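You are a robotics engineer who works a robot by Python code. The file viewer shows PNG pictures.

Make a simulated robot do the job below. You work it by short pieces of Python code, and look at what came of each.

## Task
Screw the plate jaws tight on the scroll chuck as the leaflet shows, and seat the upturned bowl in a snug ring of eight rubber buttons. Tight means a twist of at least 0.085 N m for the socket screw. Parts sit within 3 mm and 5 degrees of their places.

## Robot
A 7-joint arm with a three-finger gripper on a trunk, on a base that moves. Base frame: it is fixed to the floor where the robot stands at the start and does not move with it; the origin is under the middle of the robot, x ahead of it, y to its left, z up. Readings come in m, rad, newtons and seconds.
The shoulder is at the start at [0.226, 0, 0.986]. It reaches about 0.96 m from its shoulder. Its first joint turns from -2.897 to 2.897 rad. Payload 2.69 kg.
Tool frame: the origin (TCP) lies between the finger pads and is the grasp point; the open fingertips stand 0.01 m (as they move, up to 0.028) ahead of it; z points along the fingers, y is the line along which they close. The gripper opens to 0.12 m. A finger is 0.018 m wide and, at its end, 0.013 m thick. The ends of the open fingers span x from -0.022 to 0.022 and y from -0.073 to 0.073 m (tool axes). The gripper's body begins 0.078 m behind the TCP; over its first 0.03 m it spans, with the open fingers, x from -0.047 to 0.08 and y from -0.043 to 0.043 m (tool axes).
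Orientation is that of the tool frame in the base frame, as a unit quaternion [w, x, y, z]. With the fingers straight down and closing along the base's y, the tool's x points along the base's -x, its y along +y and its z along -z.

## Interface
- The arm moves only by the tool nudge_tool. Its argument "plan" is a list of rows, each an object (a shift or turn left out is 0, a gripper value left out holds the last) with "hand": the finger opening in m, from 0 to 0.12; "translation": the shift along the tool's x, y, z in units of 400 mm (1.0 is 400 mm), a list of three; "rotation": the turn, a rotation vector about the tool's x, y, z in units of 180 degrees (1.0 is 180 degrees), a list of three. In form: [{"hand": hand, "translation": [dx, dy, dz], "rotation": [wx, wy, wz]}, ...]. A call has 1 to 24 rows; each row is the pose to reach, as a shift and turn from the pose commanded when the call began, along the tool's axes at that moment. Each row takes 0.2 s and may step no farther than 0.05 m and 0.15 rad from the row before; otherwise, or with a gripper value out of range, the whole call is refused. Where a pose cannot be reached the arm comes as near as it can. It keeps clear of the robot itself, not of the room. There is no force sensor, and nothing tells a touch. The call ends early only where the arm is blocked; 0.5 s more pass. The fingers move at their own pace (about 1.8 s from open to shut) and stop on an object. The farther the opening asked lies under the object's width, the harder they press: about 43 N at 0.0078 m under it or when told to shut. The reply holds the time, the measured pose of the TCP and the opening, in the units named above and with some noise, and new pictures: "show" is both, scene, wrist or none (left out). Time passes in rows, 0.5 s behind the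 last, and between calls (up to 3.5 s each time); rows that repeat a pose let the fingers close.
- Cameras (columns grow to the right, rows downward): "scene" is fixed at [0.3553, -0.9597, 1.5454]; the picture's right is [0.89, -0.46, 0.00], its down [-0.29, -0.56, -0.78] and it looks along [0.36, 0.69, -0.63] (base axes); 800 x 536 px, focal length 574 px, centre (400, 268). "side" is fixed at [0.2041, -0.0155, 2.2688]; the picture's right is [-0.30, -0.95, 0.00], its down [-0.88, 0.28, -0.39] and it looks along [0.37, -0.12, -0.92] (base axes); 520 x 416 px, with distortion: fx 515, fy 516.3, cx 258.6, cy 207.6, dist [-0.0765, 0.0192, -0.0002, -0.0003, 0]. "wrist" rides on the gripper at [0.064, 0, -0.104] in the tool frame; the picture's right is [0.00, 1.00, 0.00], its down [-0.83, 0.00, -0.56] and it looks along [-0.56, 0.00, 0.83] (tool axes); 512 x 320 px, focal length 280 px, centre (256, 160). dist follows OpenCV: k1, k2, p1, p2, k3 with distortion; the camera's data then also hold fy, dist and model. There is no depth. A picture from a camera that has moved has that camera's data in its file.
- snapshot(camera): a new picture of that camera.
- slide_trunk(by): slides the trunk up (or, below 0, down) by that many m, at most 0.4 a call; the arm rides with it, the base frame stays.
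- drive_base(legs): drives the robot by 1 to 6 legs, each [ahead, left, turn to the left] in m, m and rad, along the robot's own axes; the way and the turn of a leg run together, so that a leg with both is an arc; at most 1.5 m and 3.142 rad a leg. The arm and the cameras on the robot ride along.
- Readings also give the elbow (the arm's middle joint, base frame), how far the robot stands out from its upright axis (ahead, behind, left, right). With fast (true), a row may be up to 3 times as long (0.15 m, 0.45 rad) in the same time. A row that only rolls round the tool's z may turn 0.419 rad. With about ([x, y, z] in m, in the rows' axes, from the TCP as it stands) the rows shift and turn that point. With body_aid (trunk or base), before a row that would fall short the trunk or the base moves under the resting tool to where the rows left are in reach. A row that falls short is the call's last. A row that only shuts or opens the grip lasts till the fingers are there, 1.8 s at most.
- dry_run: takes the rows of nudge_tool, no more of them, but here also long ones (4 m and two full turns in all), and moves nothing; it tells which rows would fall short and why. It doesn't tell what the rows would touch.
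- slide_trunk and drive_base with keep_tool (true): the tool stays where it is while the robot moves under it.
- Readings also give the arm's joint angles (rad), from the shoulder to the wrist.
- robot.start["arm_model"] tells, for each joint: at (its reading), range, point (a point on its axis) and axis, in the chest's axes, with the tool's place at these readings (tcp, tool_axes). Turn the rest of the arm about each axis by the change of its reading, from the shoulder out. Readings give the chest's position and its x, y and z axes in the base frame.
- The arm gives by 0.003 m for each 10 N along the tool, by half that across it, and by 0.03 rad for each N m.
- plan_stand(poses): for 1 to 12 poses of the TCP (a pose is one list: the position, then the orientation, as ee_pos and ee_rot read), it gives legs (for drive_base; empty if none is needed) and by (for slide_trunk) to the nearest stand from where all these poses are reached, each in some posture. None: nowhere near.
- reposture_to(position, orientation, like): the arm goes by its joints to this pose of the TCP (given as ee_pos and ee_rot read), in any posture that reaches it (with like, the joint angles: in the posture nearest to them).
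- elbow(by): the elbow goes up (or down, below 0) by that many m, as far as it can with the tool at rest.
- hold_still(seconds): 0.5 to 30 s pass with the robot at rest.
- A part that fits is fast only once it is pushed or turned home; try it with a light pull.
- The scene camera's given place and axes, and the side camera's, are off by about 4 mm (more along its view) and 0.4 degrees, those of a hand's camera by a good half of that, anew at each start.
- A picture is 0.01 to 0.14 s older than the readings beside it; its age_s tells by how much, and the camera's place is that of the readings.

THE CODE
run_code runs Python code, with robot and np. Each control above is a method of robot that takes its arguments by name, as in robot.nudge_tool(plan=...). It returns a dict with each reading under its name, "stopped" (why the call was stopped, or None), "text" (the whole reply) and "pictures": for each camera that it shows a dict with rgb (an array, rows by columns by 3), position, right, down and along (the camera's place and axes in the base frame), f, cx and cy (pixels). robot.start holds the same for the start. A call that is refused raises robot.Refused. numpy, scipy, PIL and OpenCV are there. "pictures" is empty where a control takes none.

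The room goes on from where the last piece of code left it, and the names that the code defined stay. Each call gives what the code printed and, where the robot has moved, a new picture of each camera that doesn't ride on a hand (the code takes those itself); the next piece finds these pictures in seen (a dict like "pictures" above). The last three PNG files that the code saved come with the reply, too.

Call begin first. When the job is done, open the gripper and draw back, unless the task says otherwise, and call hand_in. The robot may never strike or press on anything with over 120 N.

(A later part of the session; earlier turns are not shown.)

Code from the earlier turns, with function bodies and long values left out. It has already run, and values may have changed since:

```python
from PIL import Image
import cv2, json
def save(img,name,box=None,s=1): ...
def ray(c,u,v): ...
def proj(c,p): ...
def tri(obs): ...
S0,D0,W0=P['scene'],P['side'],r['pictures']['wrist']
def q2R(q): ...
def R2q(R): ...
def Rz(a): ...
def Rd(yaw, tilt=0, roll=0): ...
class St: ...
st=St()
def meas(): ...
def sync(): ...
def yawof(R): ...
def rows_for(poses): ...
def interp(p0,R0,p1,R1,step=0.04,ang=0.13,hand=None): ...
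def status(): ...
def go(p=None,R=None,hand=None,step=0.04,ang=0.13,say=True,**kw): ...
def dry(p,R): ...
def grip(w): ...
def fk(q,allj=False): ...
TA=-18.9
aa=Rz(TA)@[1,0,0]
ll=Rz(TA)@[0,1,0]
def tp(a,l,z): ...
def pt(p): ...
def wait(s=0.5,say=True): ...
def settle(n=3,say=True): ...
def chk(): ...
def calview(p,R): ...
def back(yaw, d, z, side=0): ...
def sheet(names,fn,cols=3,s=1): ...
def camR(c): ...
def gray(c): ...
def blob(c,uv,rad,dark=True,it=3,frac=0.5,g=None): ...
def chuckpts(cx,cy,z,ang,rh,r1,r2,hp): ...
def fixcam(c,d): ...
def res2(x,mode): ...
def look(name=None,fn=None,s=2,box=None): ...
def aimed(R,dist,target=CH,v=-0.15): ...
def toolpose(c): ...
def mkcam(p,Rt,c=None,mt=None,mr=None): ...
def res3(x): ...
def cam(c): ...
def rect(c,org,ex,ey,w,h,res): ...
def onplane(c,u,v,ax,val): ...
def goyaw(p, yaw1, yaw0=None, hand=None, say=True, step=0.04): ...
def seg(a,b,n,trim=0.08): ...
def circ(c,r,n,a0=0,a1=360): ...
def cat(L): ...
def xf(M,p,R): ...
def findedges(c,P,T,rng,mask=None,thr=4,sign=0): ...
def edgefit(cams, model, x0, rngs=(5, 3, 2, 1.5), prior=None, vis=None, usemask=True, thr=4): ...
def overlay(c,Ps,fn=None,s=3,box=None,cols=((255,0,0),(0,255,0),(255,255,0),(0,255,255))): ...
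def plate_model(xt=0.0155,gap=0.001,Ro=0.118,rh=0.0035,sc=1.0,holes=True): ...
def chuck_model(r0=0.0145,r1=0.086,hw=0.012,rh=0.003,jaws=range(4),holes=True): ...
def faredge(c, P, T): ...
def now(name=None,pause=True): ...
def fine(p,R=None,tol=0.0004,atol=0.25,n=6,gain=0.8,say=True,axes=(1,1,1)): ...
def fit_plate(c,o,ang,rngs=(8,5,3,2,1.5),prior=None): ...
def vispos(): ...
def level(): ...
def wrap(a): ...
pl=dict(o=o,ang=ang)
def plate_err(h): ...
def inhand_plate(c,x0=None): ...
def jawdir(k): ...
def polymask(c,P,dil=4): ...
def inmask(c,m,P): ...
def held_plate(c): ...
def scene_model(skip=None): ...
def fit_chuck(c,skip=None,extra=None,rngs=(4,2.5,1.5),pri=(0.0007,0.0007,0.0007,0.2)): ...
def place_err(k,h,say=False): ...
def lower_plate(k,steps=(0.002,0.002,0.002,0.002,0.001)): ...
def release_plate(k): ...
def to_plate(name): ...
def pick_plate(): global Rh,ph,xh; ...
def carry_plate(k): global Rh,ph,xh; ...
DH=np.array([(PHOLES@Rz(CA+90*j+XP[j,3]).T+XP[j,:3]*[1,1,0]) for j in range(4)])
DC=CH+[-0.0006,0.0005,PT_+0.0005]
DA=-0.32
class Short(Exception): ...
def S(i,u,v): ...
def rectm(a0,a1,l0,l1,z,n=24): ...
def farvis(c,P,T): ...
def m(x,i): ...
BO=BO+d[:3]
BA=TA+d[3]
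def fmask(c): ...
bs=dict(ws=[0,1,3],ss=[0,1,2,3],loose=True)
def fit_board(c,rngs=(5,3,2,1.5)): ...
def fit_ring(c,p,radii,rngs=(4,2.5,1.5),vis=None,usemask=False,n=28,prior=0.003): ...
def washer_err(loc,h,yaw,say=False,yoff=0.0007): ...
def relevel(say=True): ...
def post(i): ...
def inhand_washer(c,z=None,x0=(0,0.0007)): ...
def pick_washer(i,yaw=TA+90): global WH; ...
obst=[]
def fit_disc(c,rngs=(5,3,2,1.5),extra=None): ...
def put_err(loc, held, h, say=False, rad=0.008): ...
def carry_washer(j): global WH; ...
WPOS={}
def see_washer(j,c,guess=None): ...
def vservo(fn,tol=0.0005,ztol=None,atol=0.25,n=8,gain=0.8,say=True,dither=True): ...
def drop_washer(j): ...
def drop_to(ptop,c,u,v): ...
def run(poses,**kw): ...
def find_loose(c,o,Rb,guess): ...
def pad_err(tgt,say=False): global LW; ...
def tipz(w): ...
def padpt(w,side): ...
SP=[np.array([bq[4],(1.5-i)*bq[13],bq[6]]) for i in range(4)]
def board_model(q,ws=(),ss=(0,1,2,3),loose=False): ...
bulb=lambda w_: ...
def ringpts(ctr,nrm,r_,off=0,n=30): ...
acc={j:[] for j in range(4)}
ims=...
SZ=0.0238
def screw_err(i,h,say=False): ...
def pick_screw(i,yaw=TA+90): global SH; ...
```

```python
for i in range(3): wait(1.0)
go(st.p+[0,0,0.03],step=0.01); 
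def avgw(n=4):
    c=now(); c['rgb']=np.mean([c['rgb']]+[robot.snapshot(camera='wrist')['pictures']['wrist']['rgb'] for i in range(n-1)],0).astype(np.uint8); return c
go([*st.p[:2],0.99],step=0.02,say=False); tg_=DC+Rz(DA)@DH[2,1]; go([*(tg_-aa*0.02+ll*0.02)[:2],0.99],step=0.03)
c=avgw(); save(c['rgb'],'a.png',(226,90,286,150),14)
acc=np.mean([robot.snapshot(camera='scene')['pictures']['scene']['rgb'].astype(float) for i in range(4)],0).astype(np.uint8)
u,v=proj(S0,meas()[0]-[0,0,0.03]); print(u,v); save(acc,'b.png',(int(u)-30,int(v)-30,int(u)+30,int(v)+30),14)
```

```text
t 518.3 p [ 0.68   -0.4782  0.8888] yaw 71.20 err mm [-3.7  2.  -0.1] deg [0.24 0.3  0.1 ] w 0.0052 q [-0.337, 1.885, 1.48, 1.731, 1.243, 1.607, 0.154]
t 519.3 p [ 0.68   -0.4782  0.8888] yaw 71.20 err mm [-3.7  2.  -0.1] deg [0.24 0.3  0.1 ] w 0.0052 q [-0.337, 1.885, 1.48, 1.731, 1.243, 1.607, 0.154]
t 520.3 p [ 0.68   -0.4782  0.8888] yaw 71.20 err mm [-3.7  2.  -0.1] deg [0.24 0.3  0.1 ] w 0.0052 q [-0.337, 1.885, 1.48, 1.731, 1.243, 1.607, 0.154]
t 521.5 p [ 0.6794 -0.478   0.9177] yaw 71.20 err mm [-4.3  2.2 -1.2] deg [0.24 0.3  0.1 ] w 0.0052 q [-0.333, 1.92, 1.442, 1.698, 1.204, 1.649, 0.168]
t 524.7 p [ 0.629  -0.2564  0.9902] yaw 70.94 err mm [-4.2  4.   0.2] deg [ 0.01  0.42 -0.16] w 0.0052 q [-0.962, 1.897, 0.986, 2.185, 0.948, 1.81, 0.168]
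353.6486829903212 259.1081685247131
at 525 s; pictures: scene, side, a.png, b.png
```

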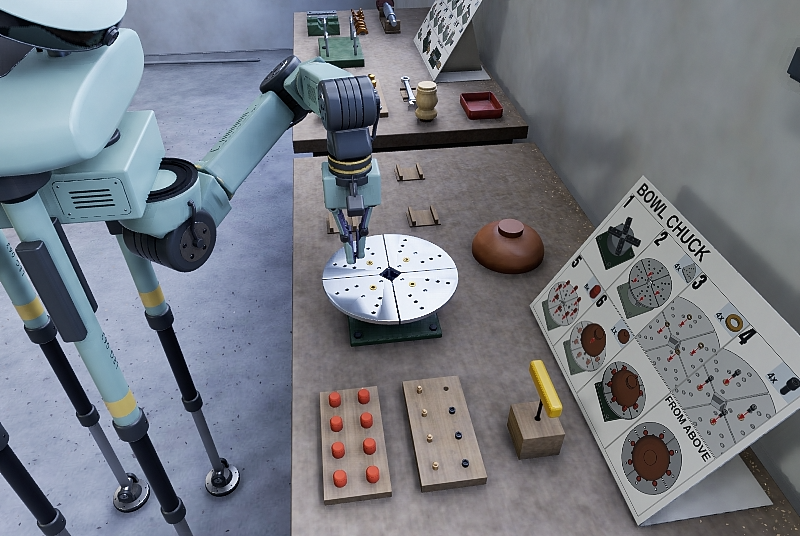

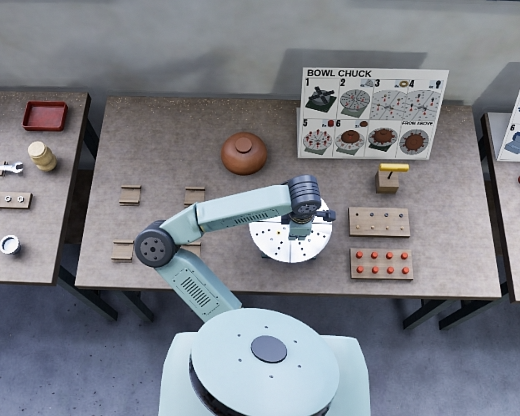

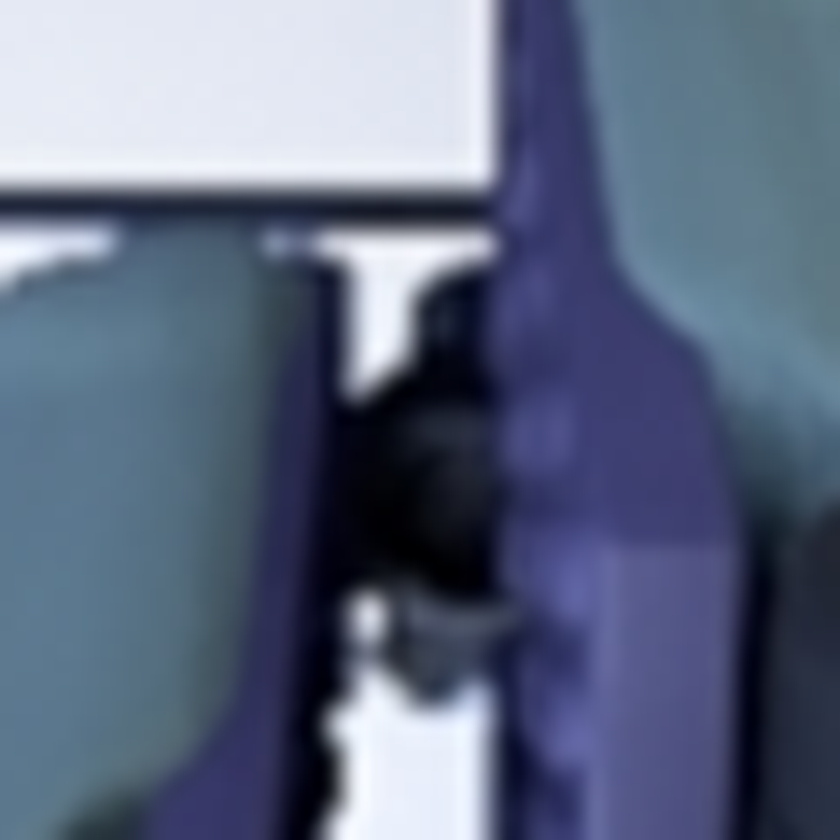

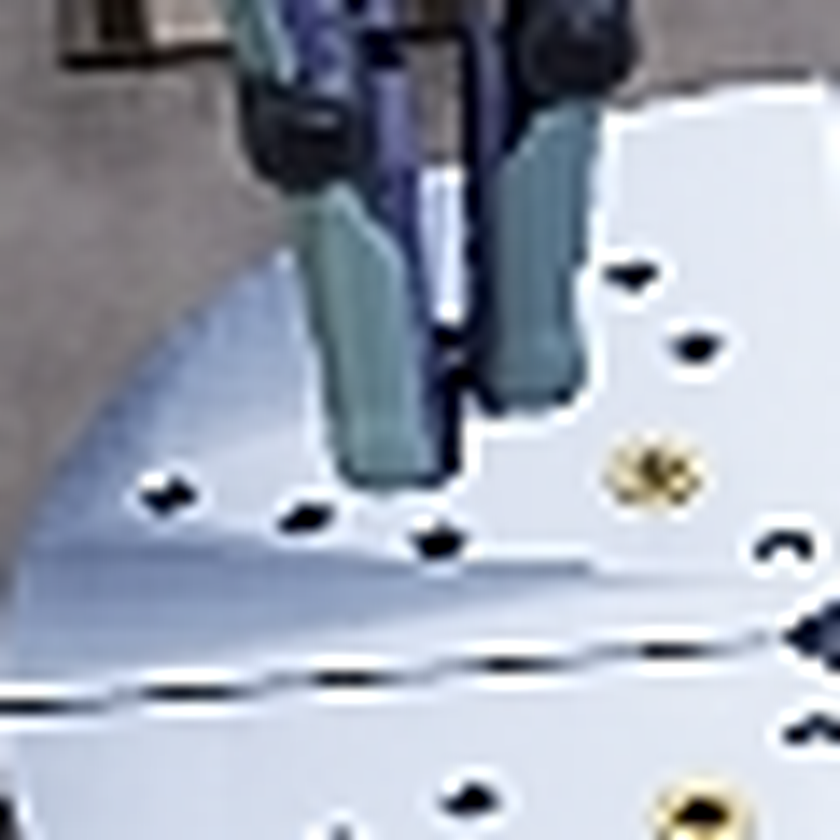

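```python
spot=DH[2,1]*(0.0615/0.048); tipS=np.array([0,0.0024,0.046])
tg_=DC+Rz(DA)@spot; go([*(tg_-st.R@tipS)[:2],0.968],step=0.01,say=False); relevel()
vservo(put_err(spot,tipS,0.002),tol=0.001,ztol=0.001)
f=put_err(spot,tipS,0.0,True); zs=[]
for i in range(12):
    go(st.p+[0,0,-0.0012],say=False); e,_=f(); zs.append(e[2])
    if len(zs)>2 and abs(zs[-1]-zs[-3])<0.0004: break
c=avgw(); save(c['rgb'],'a.png',(226,90,286,150),14)
go(st.p+[0,0,0.012],step=0.004)
```

```text
lean [-0.01 -0.39 -0.  ] -> [-0.01 -0.36 -0.  ]
servo 1 left mm [-0.54 -0.31 -0.49] deg 0.00 (615, 0.25)
disc [ 0.6  0.2 -0.7] err [-0.62 -0.04 -1.16] TCP over disc 47.16 cmd 0.9559 (608, 0.26)
disc [ 0.4  0.1 -0.2] err [-0.13  0.88 -0.03] TCP over disc 46.03 cmd 0.9547 (610, 0.25)
disc [0.3 0.7 0.1] err [-0.12  0.97  1.71] TCP over disc 44.30 cmd 0.9535 (609, 0.25)
disc [ 0.7 -0.4  0.2] err [-0.15  0.99  3.29] TCP over disc 42.72 cmd 0.9523 (612, 0.26)
disc [ 0.7 -0.3  0.2] err [-0.12  1.01  3.3 ] TCP over disc 42.71 cmd 0.9511 (613, 0.24)
disc [ 0.2  0.2 -0.8] err [-0.17  1.03  4.54] TCP over disc 41.46 cmd 0.9499 (609, 0.26)
disc [ 0.1  0.  -0.8] err [-0.33  0.61  4.73] TCP over disc 41.28 cmd 0.9487 (610, 0.25)
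disc [ 0.1 -0.1 -0.8] err [-0.33  0.59  4.67] TCP over disc 41.34 cmd 0.9475 (606, 0.24)
t 532.9 p [ 0.6346 -0.2939  0.96  ] yaw 71.20 err mm [-4.5  1.5  0.5] deg [0.19 0.29 0.1 ] w 0.0052 q [-0.866, 1.901, 1.105, 2.175, 1.033, 1.735, 0.134]
at 533 s; pictures: scene, side, a.png
```

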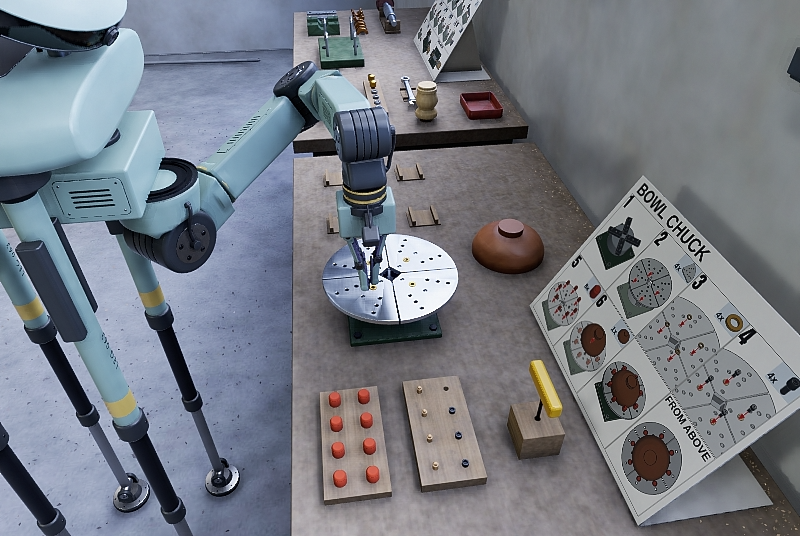

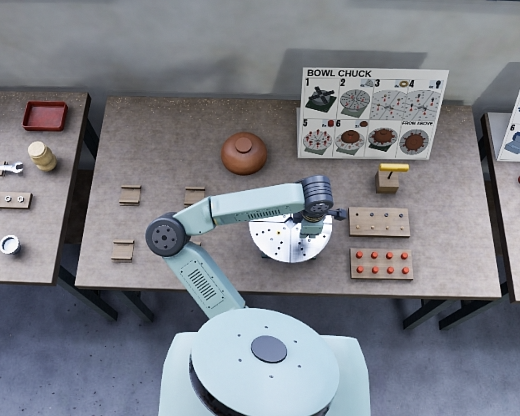

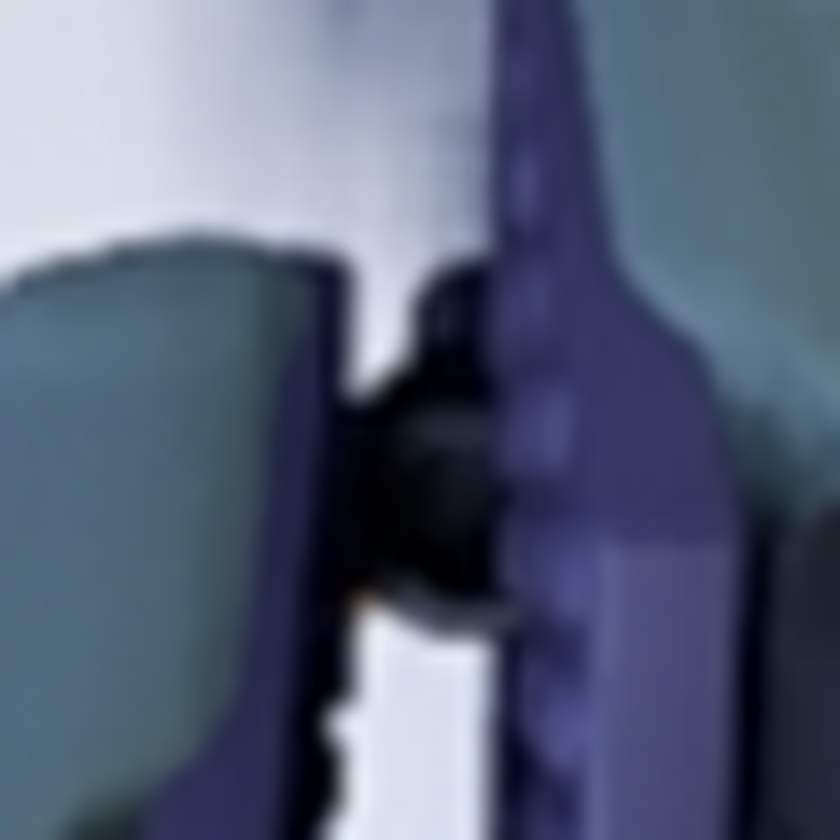

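```python
tipS=np.array([-0.001,0.00245,0.0413])
def insert_screw(j,yaw=235):
    tg_=DC+Rz(DA)@WPOS[j]; R=Rd(yaw)
    if st.p[2]<0.96: go([*st.p[:2],0.962],say=False)
    goyaw([*(tg_-R@tipS)[:2],st.p[2]],yaw,say=False); go([*st.p[:2],0.961],step=0.01,say=False); relevel()
    wl=WPOS[j]*0.75+DH[j,1]*0.25; wl[2]=0
    vservo(put_err(wl,tipS,0.005),tol=0.0008,ztol=0.001)
    vservo(put_err(wl,tipS,0.0028),tol=0.00035,ztol=0.0006,gain=0.5,n=12)
    ims=[pl['c']['rgb'][90:150,226:286]]
    f=put_err(wl,tipS,0.0,True); g=put_err(DH[j,1],tipS,0.0,True)
    go(st.p+[0,0,-0.0012],say=False); e,_=f()
    go(st.p+[0.3*e[0],0.3*e[1],-0.0011],say=False); e,_=g(); ims.append(pl['c']['rgb'][90:150,226:286])
    go(st.p+[0.8*e[0],0.8*e[1],0],say=False); e,_=g(); z0=st.p[2]+e[2]
    for i in range(8):
        go(st.p+[0.4*e[0],0.4*e[1],-0.0015],say=False); e,_=g()
        lag=(z0-st.p[2])-e[2]
        if lag>0.0022: break
    ims.append(pl['c']['rgb'][90:150,226:286]); sheet(ims,'a.png',3,8)
    print('tip depth under the plate top %.2f, pressed by %.2f'%(e[2]*1e3,lag*1e3)); return e[2]
st.yaw=TA+90
insert_screw(2)
```

```text
lean [-0.22 -0.42 -0.  ] -> [-0.   -0.11 -0.  ]
servo 1 left mm [-0.56  0.18  0.37] deg 0.00 (440, 0.29)
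servo 3 left mm [-0.01  0.03  0.08] deg 0.00 (433, 0.31)
disc [ 0.  -0.9  0. ] err [ 0.04  0.05 -1.63] TCP over disc 42.92 cmd 0.9530 (431, 0.31)
disc [-0.3 -0.  -0.1] err [-1.5  -0.44 -0.5 ] TCP over disc 41.79 cmd 0.9519 (437, 0.31)
disc [ 0.5 -1.   0.8] err [ 0.12  0.69 -0.42] TCP over disc 41.71 cmd 0.9519 (428, 0.33)
disc [ 0.8  0.  -0.4] err [-0.05 -0.08  0.67] TCP over disc 40.63 cmd 0.9504 (430, 0.31)
disc [-0.7 -0.5 -0.6] err [0.01 0.07 2.66] TCP over disc 38.64 cmd 0.9489 (428, 0.29)
disc [-0.9 -0.5  0.7] err [-0.29 -0.4   4.25] TCP over disc 37.04 cmd 0.9474 (436, 0.35)
disc [-0.1 -0.6 -0.4] err [-0.24 -0.41  5.35] TCP over disc 35.95 cmd 0.9459 (434, 0.34)
disc [-0.2 -0.5 -0.2] err [0.19 0.6  6.99] TCP over disc 34.31 cmd 0.9444 (424, 0.32)
disc [-0.3 -1.  -0.8] err [-0.07  1.52  8.65] TCP over disc 32.64 cmd 0.9429 (417, 0.34)
disc [-0.3 -1.1 -0.7] err [-0.08  1.53  8.79] TCP over disc 32.50 cmd 0.9414 (419, 0.33)
disc [-0.3 -1.1 -0.6] err [-0.07  1.57  8.87] TCP over disc 32.41 cmd 0.9399 (418, 0.33)
tip depth under the plate top 8.87, pressed by 2.72
at 547 s; pictures: scene, side, a.png
```

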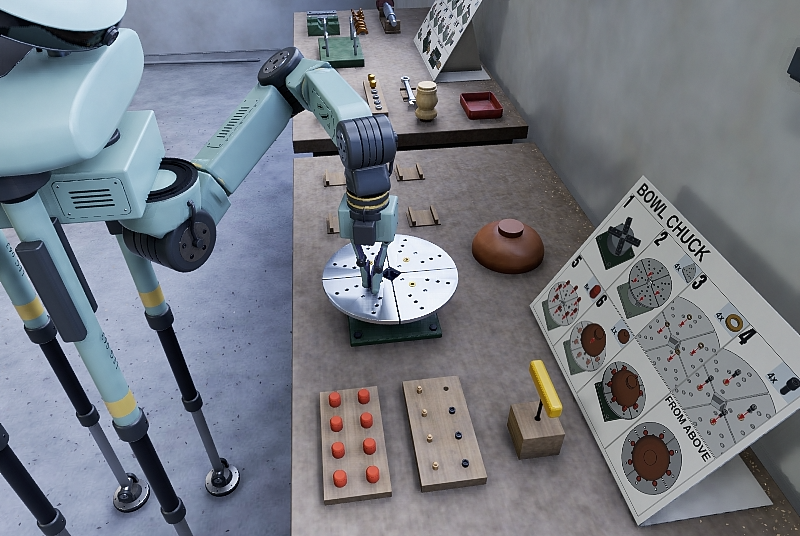

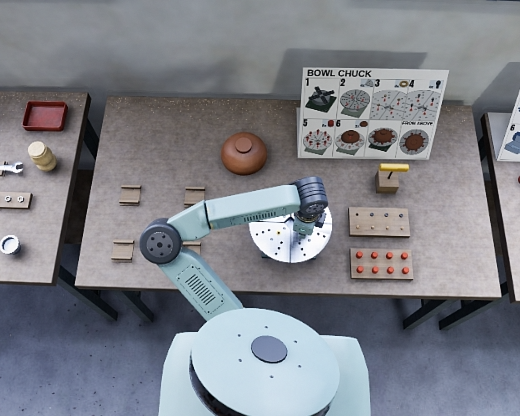

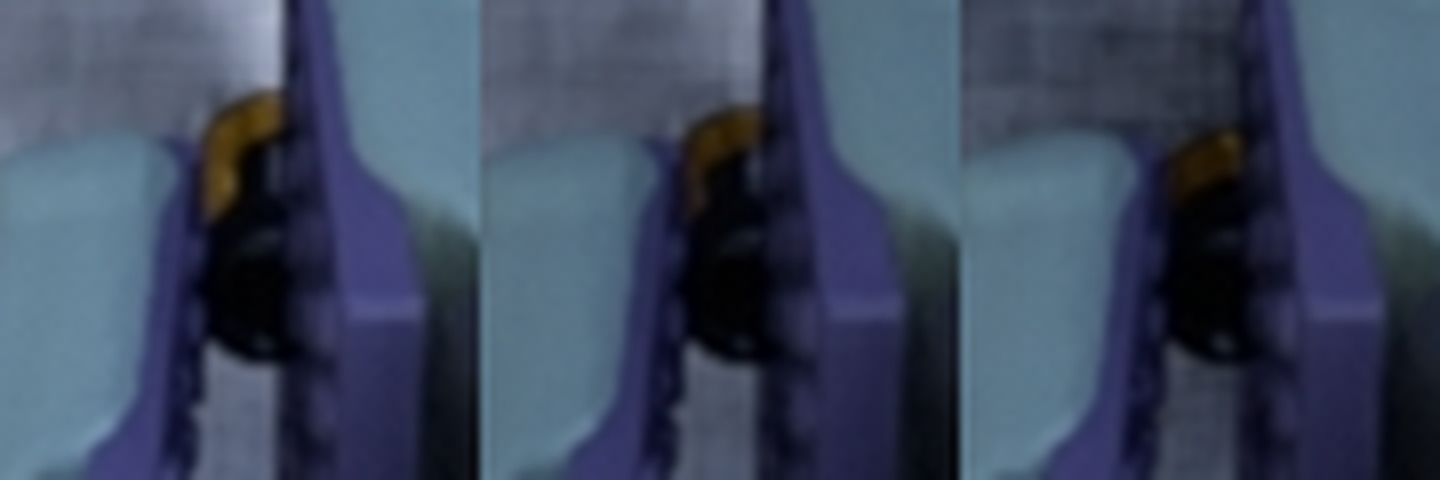

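```python
def spin(deg,axis_t,dz=0.0,stepdeg=7.0):
    # turn about the vertical through the tool point axis_t; deg<0 is clockwise from above
    P0=st.p+st.R@axis_t; R0=st.R.copy(); n=int(np.ceil(abs(deg)/stepdeg)); poses=[]
    for k in range(1,n+1):
        R=Rz(deg*k/n)@R0; poses.append((P0-R@axis_t+[0,0,dz*k/n],R,None))
    run(poses); st.yaw+=deg
axS=np.array([-0.0003,0.002,0.03]); g=put_err(DH[2,1],axS*[1,1,0]+[0,0,0.0413],0.0,True)
go(st.p+[0,-0.0012,0.001],say=False); g(); ims=[]
for i in range(6):
    spin(-48,axS,dz=-0.0001); e,_=g(); print('   yaw',st.yaw,'w',st.r['gripper_width'],'q7',st.r['joint angles'][6],'yaw err %.2f'%wrap(yawof(pl['c']['R'])-yawof(st.R)),'tool err',np.round(st.R.T@e*1e3,1)[:2]); ims.append(pl['c']['rgb'][95:155,226:286])
sheet(ims,'a.png',3,8)
```

```text
disc [-0.2 -1.  -0.7] err [-0.1  0.7  8.8] TCP over disc 32.50 cmd 0.9409 (416, 0.35)
disc [-0.3  0.  -0.1] err [0.17 0.68 8.46] TCP over disc 32.83 cmd 0.9408 (438, 0.4)
   yaw 187 w 0.0052 q7 -1.873 yaw err 0.04 tool err [ 0.3 -0.6]
disc [-0.1 -0.4 -0.2] err [0.67 0.44 8.37] TCP over disc 32.89 cmd 0.9407 (495, 0.33)
   yaw 139 w 0.0052 q7 -1.012 yaw err 0.12 tool err [ 0.2 -0.7]
disc [ 0.  -0.3 -0.5] err [ 0.7  -0.2   8.56] TCP over disc 32.71 cmd 0.9406 (566, 0.25)
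   yaw 91 w 0.0052 q7 -0.201 yaw err 0.09 tool err [ 0.2 -0.6]
disc [ 0.4 -1.2 -0.9] err [ 0.37 -0.46  8.69] TCP over disc 32.59 cmd 0.9405 (671, 0.23)
   yaw 43 w 0.0052 q7 0.642 yaw err 0.32 tool err [ 0.1 -0.5]
disc [ 0.1 -0.3  0. ] err [-0.01 -0.36  9.07] TCP over disc 32.21 cmd 0.9404 (631, 0.27)
   yaw -5 w 0.0052 q7 1.461 yaw err 0.16 tool err [-0.  -0.3]
disc [ 0.   1.7 -0.1] err [-0.2   0.08  8.85] TCP over disc 32.45 cmd 0.9403 (531, 0.29)
   yaw -53 w 0.0052 q7 2.311 yaw err -0.22 tool err [ 0.2 -0.1]
at 558 s; pictures: scene, side, a.png
```

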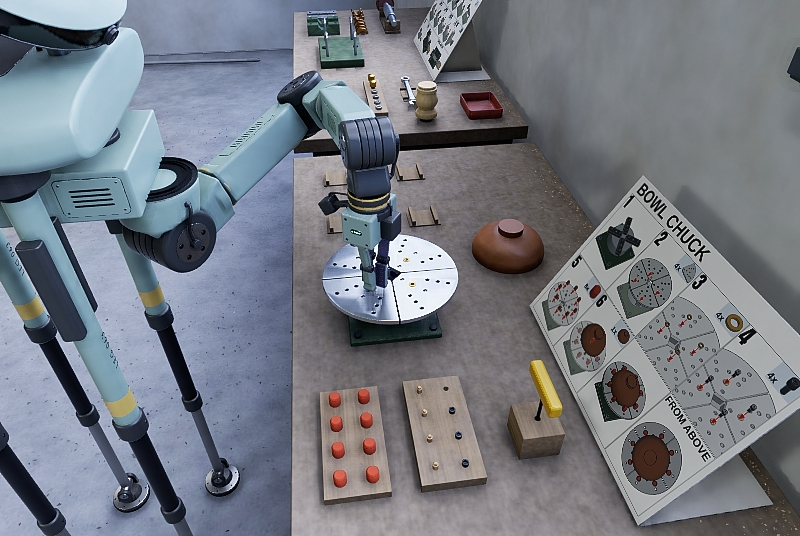

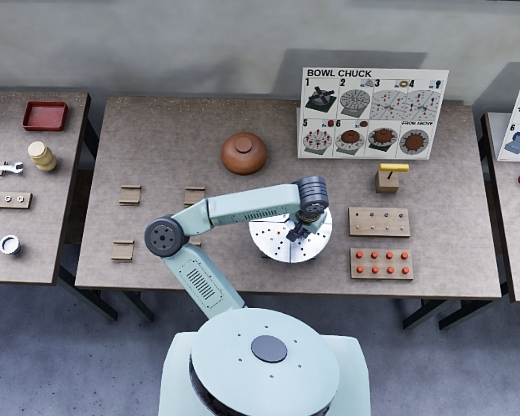

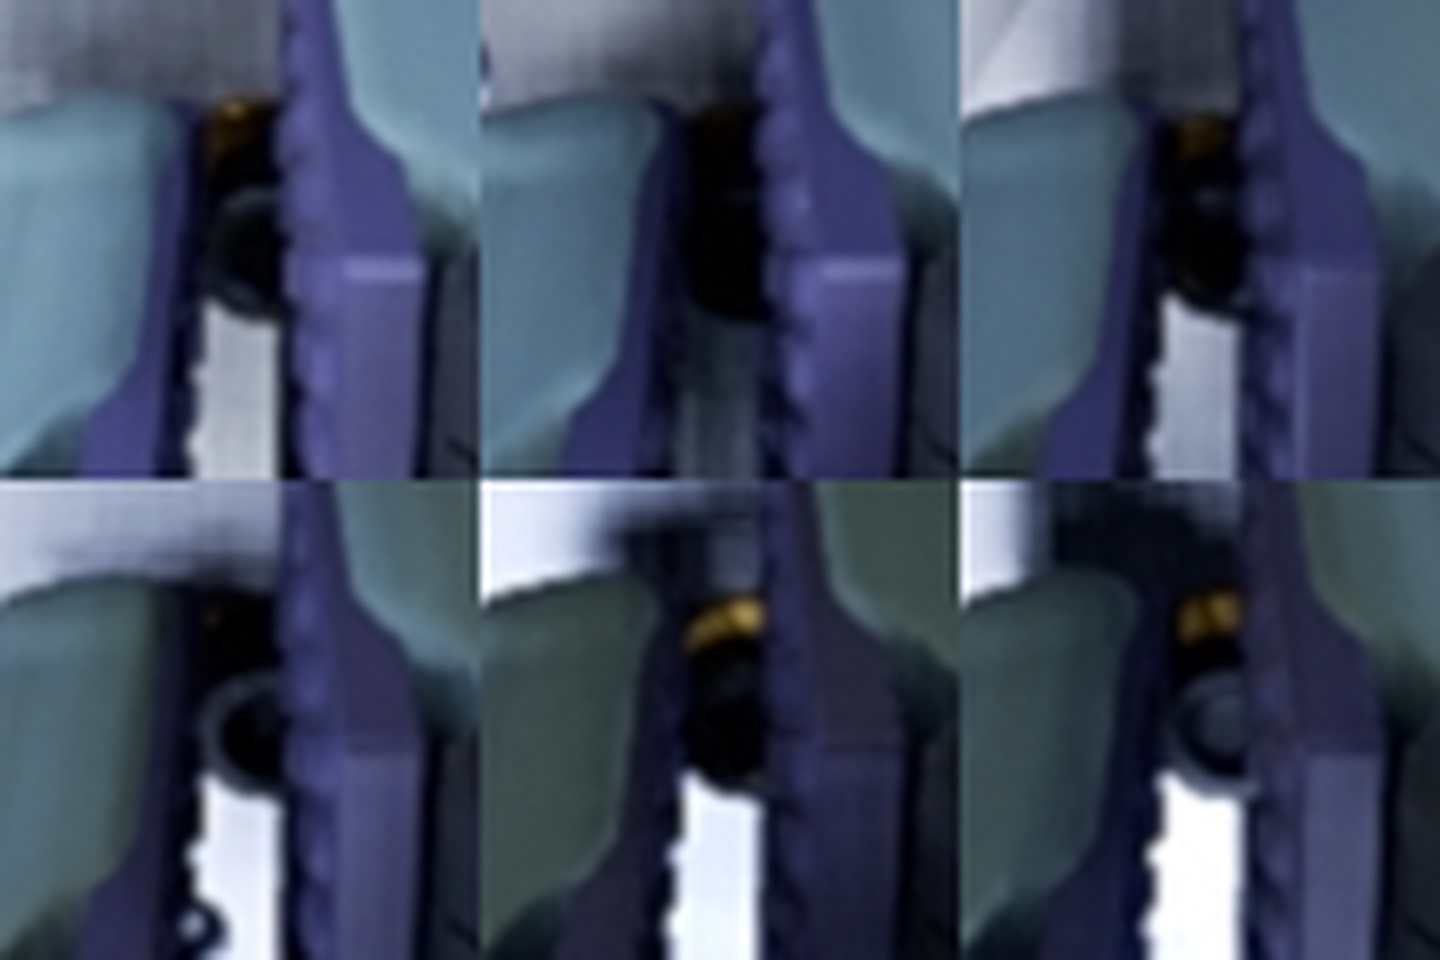

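```python
for i in range(3):
    go(st.p+[0,0,0.0012],say=False); g()
go(st.p+[0,0,-0.0024],say=False); g()
```

```text
disc [ 0.   1.7 -0.1] err [-0.2   0.06  8.86] TCP over disc 32.44 cmd 0.9415 (533, 0.28)
disc [ 0.1  1.7 -0.1] err [-0.17  0.05  8.87] TCP over disc 32.43 cmd 0.9427 (531, 0.26)
disc [ 0.   1.7 -0.1] err [-0.17  0.04  8.84] TCP over disc 32.46 cmd 0.9439 (531, 0.3)
disc [-0.   1.7 -0.1] err [-0.18  0.04  8.85] TCP over disc 32.45 cmd 0.9415 (533, 0.28)
at 560 s; pictures: scene, side
```

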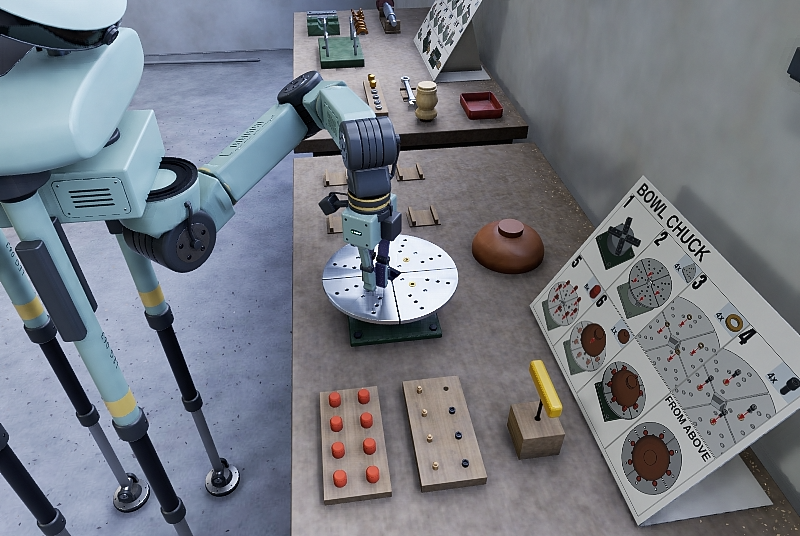

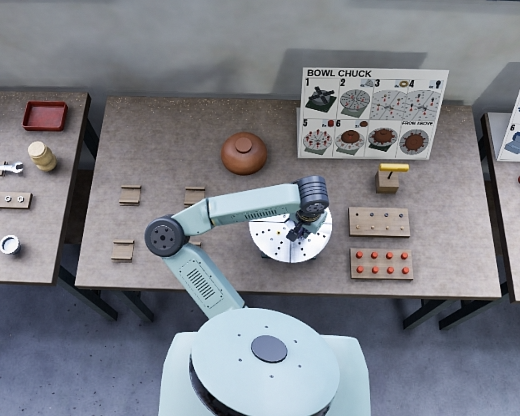

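```python
go(st.p+[0,0,0.004],say=False); g(); go(st.p+[0,0,-0.003],say=False); g()
grip(0.018); go(st.p+[0,0,0.012],step=0.004,say=False); grip(0.05)
def head_model(z): return cat([circ((0,0,z),0.0049,24)])
def look_heads(js,yaws,dz=0.04,tilt=0):
    obs=[]
    for y in yaws:
        tg_=DC+Rz(DA)@np.mean([DH[j,1] for j in js],0); R=Rd(y)
        goyaw([*(tg_+R[:,0]*0.03)[:2],DC[2]+dz+0.005],y,say=False); c=avgw(3); o,Rb=fit_disc(c); obs.append((c,o,Rb))
    return obs
obs=look_heads([2],[-50,40])
ims=[]
for c,o,Rb in obs:
    p=o+Rb@DH[2,1]; u,v=proj(c,p+[0,0,0.004])
    ims.append(overlay(c,[circ(p+[0,0,0.0076],0.005,20)[0],circ(p+[0,0,0.0016],0.006,24)[0]],None,16,(int(u)-20,int(v)-20,int(u)+20,int(v)+20)))
sheet(ims,'a.png',2)
```

```text
disc [ 0.2  1.5 -0.3] err [-0.18  0.05  8.89] TCP over disc 32.41 cmd 0.9455 (534, 0.29)
disc [ 0.2  1.5 -0.2] err [-0.17  0.05  8.92] TCP over disc 32.39 cmd 0.9425 (531, 0.3)
t 561.5 p [ 0.6438 -0.2856  0.9432] yaw -53.23 err mm [-2.7  2.9  0.7] deg [-0.06  0.42 -0.23] w 0.0177 q [-0.871, 1.838, 1.127, 2.192, 1.086, 1.758, 2.313]
t 564.0 p [ 0.6443 -0.287   0.9553] yaw -53.23 err mm [-2.2  1.5  0.8] deg [-0.06  0.42 -0.23] w 0.05 q [-0.866, 1.852, 1.105, 2.173, 1.063, 1.775, 2.313]
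at 568 s; pictures: scene, side, a.png
```

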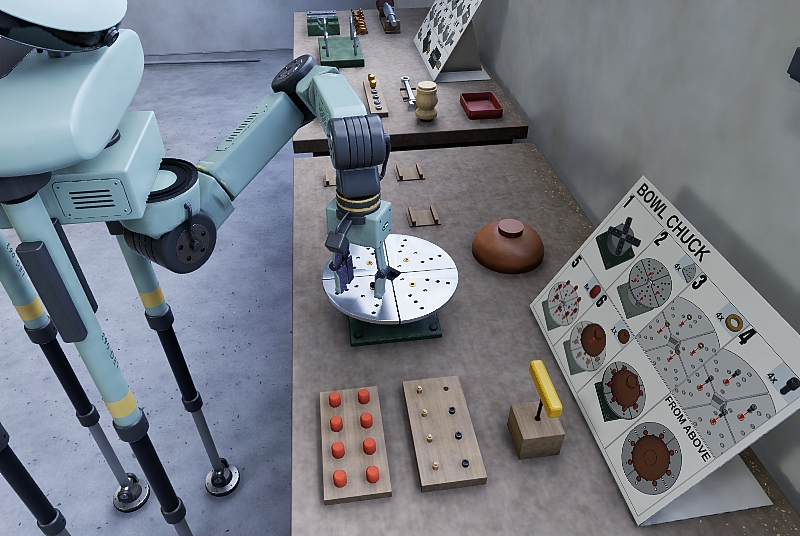

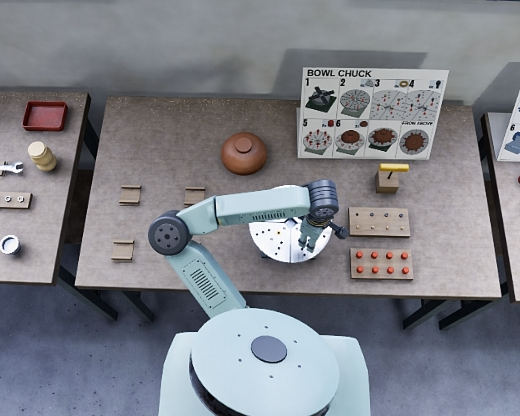

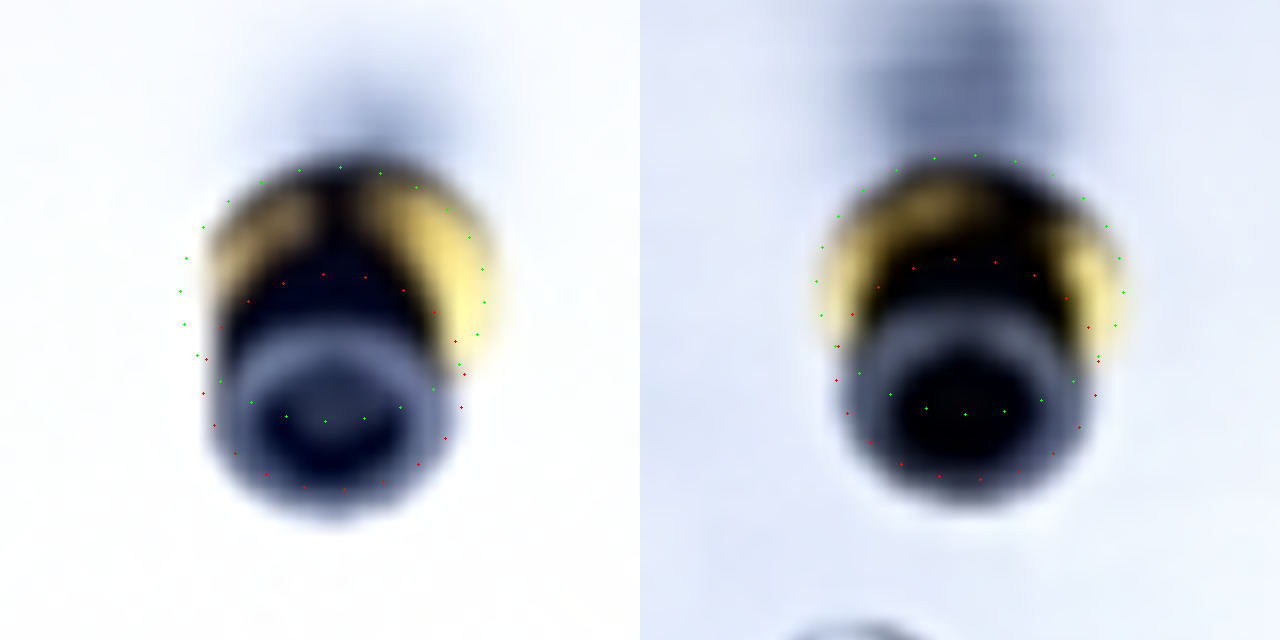

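```python
def screw_err(i,h,say=False):
    def fn():
        c=now(pause=False); o,R=fit_board(c); q=o+R@SP[i]
        def vis(c,P,T):
            nout=np.cross(T,[0,0,1.]); v=c['position']-P; v/=np.linalg.norm(v,axis=1)[:,None]; return (v*nout).sum(1)<0.03
        q=fit_ring(c,q,(0.005,),vis=vis,n=40,rngs=(3,2,1.5)); pl['show'].append(fit_ring.pts); pl['w']=q
        e=q+[0,0,h]-c['R'][:,1]*0.001-(c['p']+(c['R'][:,2]-[0,0,-1])*0.027)
        if say: print('head vs model',np.round((q-o-R@SP[i])*1e3,1),'err',np.round(e*1e3,2),'TCP over board %.2f'%((c['p'][2]-o[2])*1e3),edgefit.info,fit_ring.info)
        return e,0.
    return fn
obst[:]=[(DH[j,1],0.008,0.011) for j in range(4)]
tipS=np.array([-0.0003,0.0018,0.0413]); axS=np.array([-0.0002,0.0016,0.03])
c=pick_screw(1); Image.open('a.png').save('b.png'); tipS[2]=SH+0.0413-0.0239; print(SH,tipS)
if 0.004<st.r['gripper_width']<0.0085:
    go([*st.p[:2],0.985],step=0.02,say=False); d=insert_screw(3)
```

```text
lean [-0.28 -0.34 -0.  ] -> [-0.26 -0.35 -0.  ]
servo 1 left mm [-0.38 -0.19  0.41] deg 0.00 (85, 0.09)
head vs model [ 0.1  0.4 -0. ] err [-0.38 -0.18 -8.61] TCP over board 37.74 (85, 0.1) (22, 0.05)
head vs model [-0.9 -1.2 -0. ] err [-0.49 -2.91 -0.18] TCP over board 29.31 (85, 0.12) (22, 0.34)
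head vs model [-0.8 -1.3 -0. ] err [-0.52 -1.27 -0.1 ] TCP over board 29.23 (86, 0.12) (22, 0.49)
head vs model [-0.9 -1.3 -0. ] err [-0.34 -0.82 -0.1 ] TCP over board 29.24 (88, 0.13) (22, 0.37)
head vs model [-0.7 -1.5 -0. ] err [ 0.83 -0.61 -0.11] TCP over board 29.24 (86, 0.12) (22, 0.35)
head vs model [-0.6 -1.3 -0. ] err [ 0.68  0.01 -0.06] TCP over board 29.19 (86, 0.15) (22, 0.41)
head vs model [-0.6 -1.2 -0. ] err [ 0.68  0.1  -0.06] TCP over board 29.19 (86, 0.16) (22, 0.41)
head vs model [-0.9 -1.1 -0. ] err [ 0.29  0.28 -0.1 ] TCP over board 29.23 (86, 0.13) (22, 0.45)
servo 7 left mm [ 0.29  0.28 -0.1 ] deg 0.00 (86, 0.13)
t 577.0 p [ 0.6659 -0.5215  0.8651] yaw 70.94 err mm [-3.   2.1  0. ] deg [ 0.03  0.36 -0.16] w 0.0119 q [-0.213, 1.89, 1.567, 1.651, 1.246, 1.546, 0.14]
t 578.0 p [ 0.6671 -0.5216  0.8652] yaw 70.88 err mm [-1.8  2.   0.1] deg [ 0.19  0.33 -0.22] w 0.0064 q [-0.211, 1.892, 1.569, 1.648, 1.246, 1.548, 0.14]
t 580.8 p [ 0.6653 -0.5207  0.889 ] yaw 70.78 err mm [-3.6  2.9 -0.1] deg [ 0.1   0.26 -0.32] w 0.0055 q [-0.211, 1.92, 1.538, 1.625, 1.216, 1.581, 0.152]
0.023897342216383365 [-0.0003  0.0018  0.0413]
lean [-0.17 -0.67 -0.  ] -> [ 0.03 -0.37  0.  ]
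servo 1 left mm [-0.23 -0.06 -0.35] deg 0.00 (516, 0.34)
servo 8 left mm [0.1  0.08 0.33] deg 0.00 (519, 0.32)
disc [ 0.8 -0.7 -0. ] err [ 0.09  0.1  -0.47] TCP over disc 41.77 cmd 0.9524 (509, 0.33)
disc [ 0.8 -0.7 -0.1] err [ 0.85  0.68 -0.53] TCP over disc 41.83 cmd 0.9513 (510, 0.33)
disc [ 0.8 -0.6 -0. ] err [ 0.35 -0.19 -0.52] TCP over disc 41.82 cmd 0.9513 (520, 0.32)
disc [0.4 0.4 0. ] err [-0.42  0.16  0.5 ] TCP over disc 40.80 cmd 0.9498 (515, 0.33)
disc [ 0.3 -0.6 -0.7] err [ 0.45 -0.1   3.16] TCP over disc 38.14 cmd 0.9483 (514, 0.34)
disc [-0.2 -1.   0.3] err [ 0.42 -0.11  4.22] TCP over disc 37.08 cmd 0.9468 (506, 0.32)
disc [ 0.2 -0.5 -0. ] err [-0.07 -1.    5.4 ] TCP over disc 35.90 cmd 0.9453 (512, 0.33)
disc [-0.1 -0.7  0.1] err [-0.16  0.62  8.58] TCP over disc 32.71 cmd 0.9438 (494, 0.48)
disc [-0.1 -0.9  0. ] err [-0.17  0.43  8.48] TCP over disc 32.81 cmd 0.9423 (494, 0.5)
disc [-0.2 -0.8  0.1] err [-0.17  0.45  8.53] TCP over disc 32.77 cmd 0.9408 (492, 0.51)
disc [ 0.  -1.1  0. ] err [-0.15  0.46  8.49] TCP over disc 32.80 cmd 0.9393 (496, 0.5)
tip depth under the plate top 8.49, pressed by 2.99
at 599 s; pictures: scene, side, b.png, a.png
```

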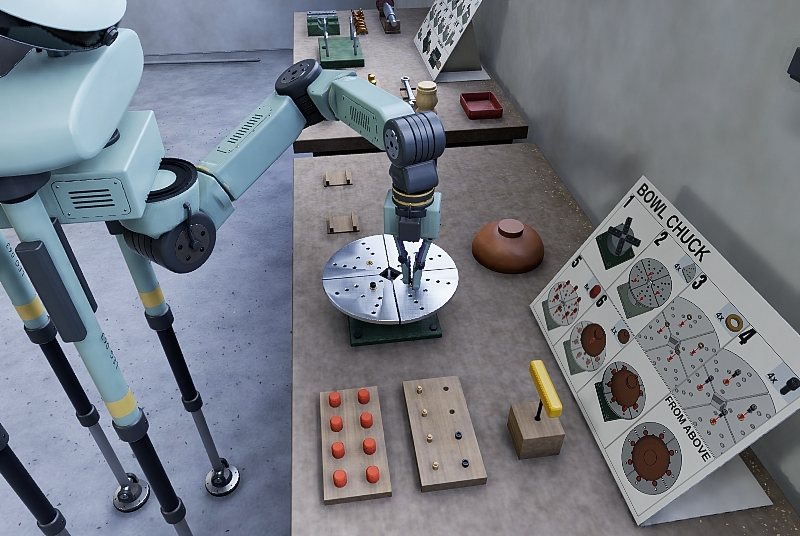

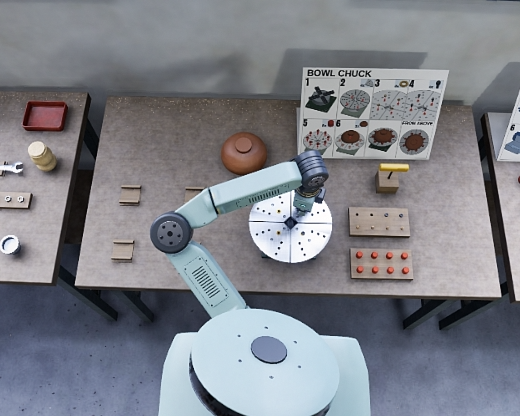

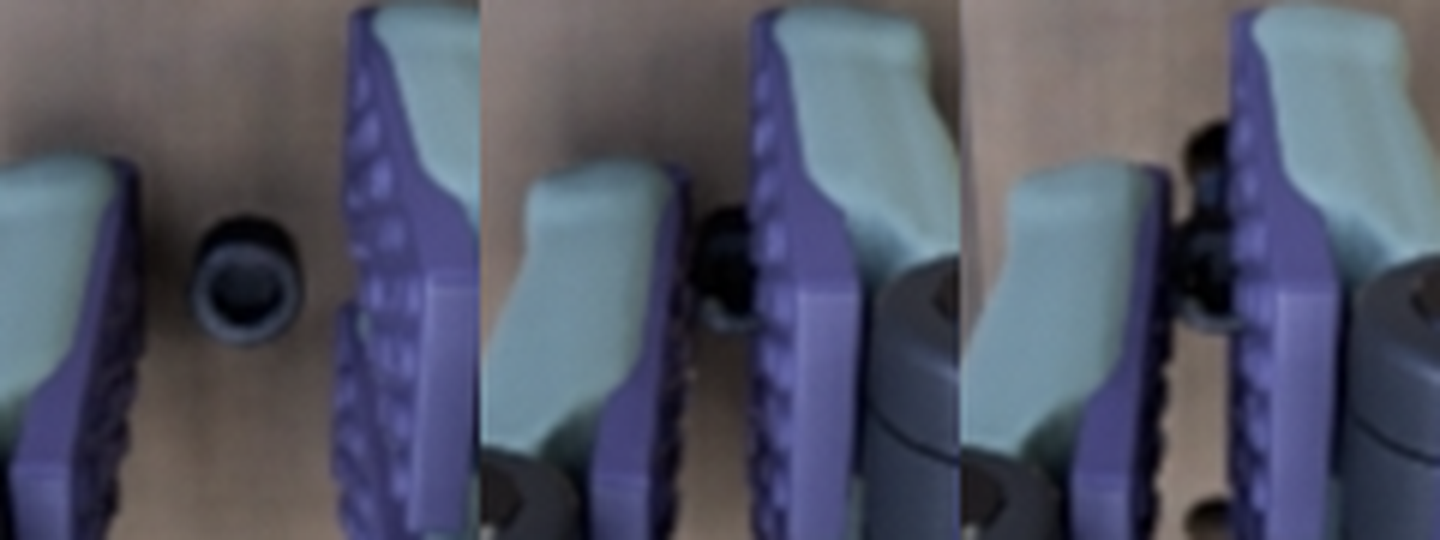

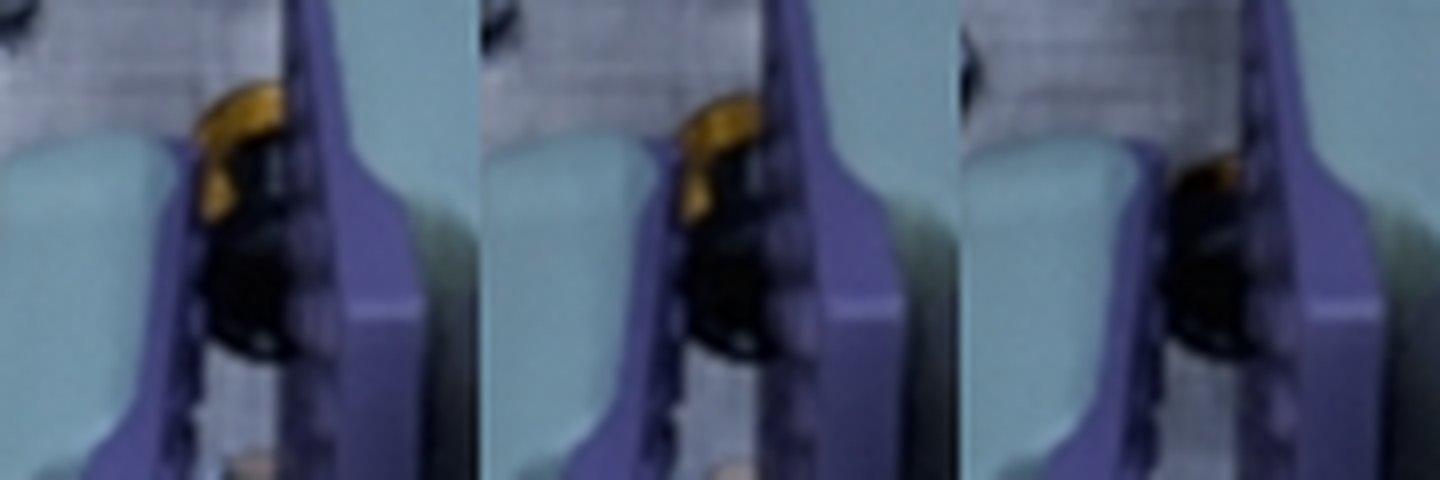

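```python
def start_screw(j):
    g=put_err(DH[j,1],axS*[1,1,0]+[0,0,tipS[2]],0.0,False)
    go(st.p+[0,0,0.0012],say=False); e0,_=g(); ds=[e0[2]]
    for i in range(6):
        spin(-49,axS,dz=-0.0001); e,_=g(); ds.append(e[2])
        go(st.p+[0.3*e[0],0.3*e[1],0],say=False) if np.linalg.norm(e[:2])>0.001 else None
    print('depths',np.round(np.array(ds)*1e3,2),'w',st.r['gripper_width'],'cmd',st.p[2])
    go(st.p+[0,0,0.005],step=0.0013,say=False); e,_=g(); print('under pull %.2f'%(e[2]*1e3),st.p[2]); held=ds[-1]-e[2]<0.0006
    go(st.p+[0,0,-0.003],say=False)
    if not held: print('thread has NOT caught'); return False
    grip(0.018); go(st.p+[0,0,0.012],step=0.004,say=False); grip(0.03); c=avgw(3); save(c['rgb'],'c.png',(216,80,296,160),8); return True
start_screw(3)
```

```text
depths [8.49 8.64 8.28 8.55 9.17 9.25 8.62] w 0.0055 cmd 0.9398663190413703
under pull 8.63 0.9448663190413703
t 612.3 p [ 0.7079 -0.3065  0.9421] yaw -58.82 err mm [-2.7  3.9  0.2] deg [-0.04  0.34  0.18] w 0.018 q [-0.798, 1.812, 1.201, 2.0, 1.189, 1.798, 2.546]
t 614.0 p [ 0.7088 -0.3084  0.954 ] yaw -58.82 err mm [-1.8  2.   0.1] deg [-0.04  0.34  0.18] w 0.0298 q [-0.796, 1.841, 1.187, 1.976, 1.159, 1.805, 2.557]
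at 615 s; pictures: scene, side, c.png
```

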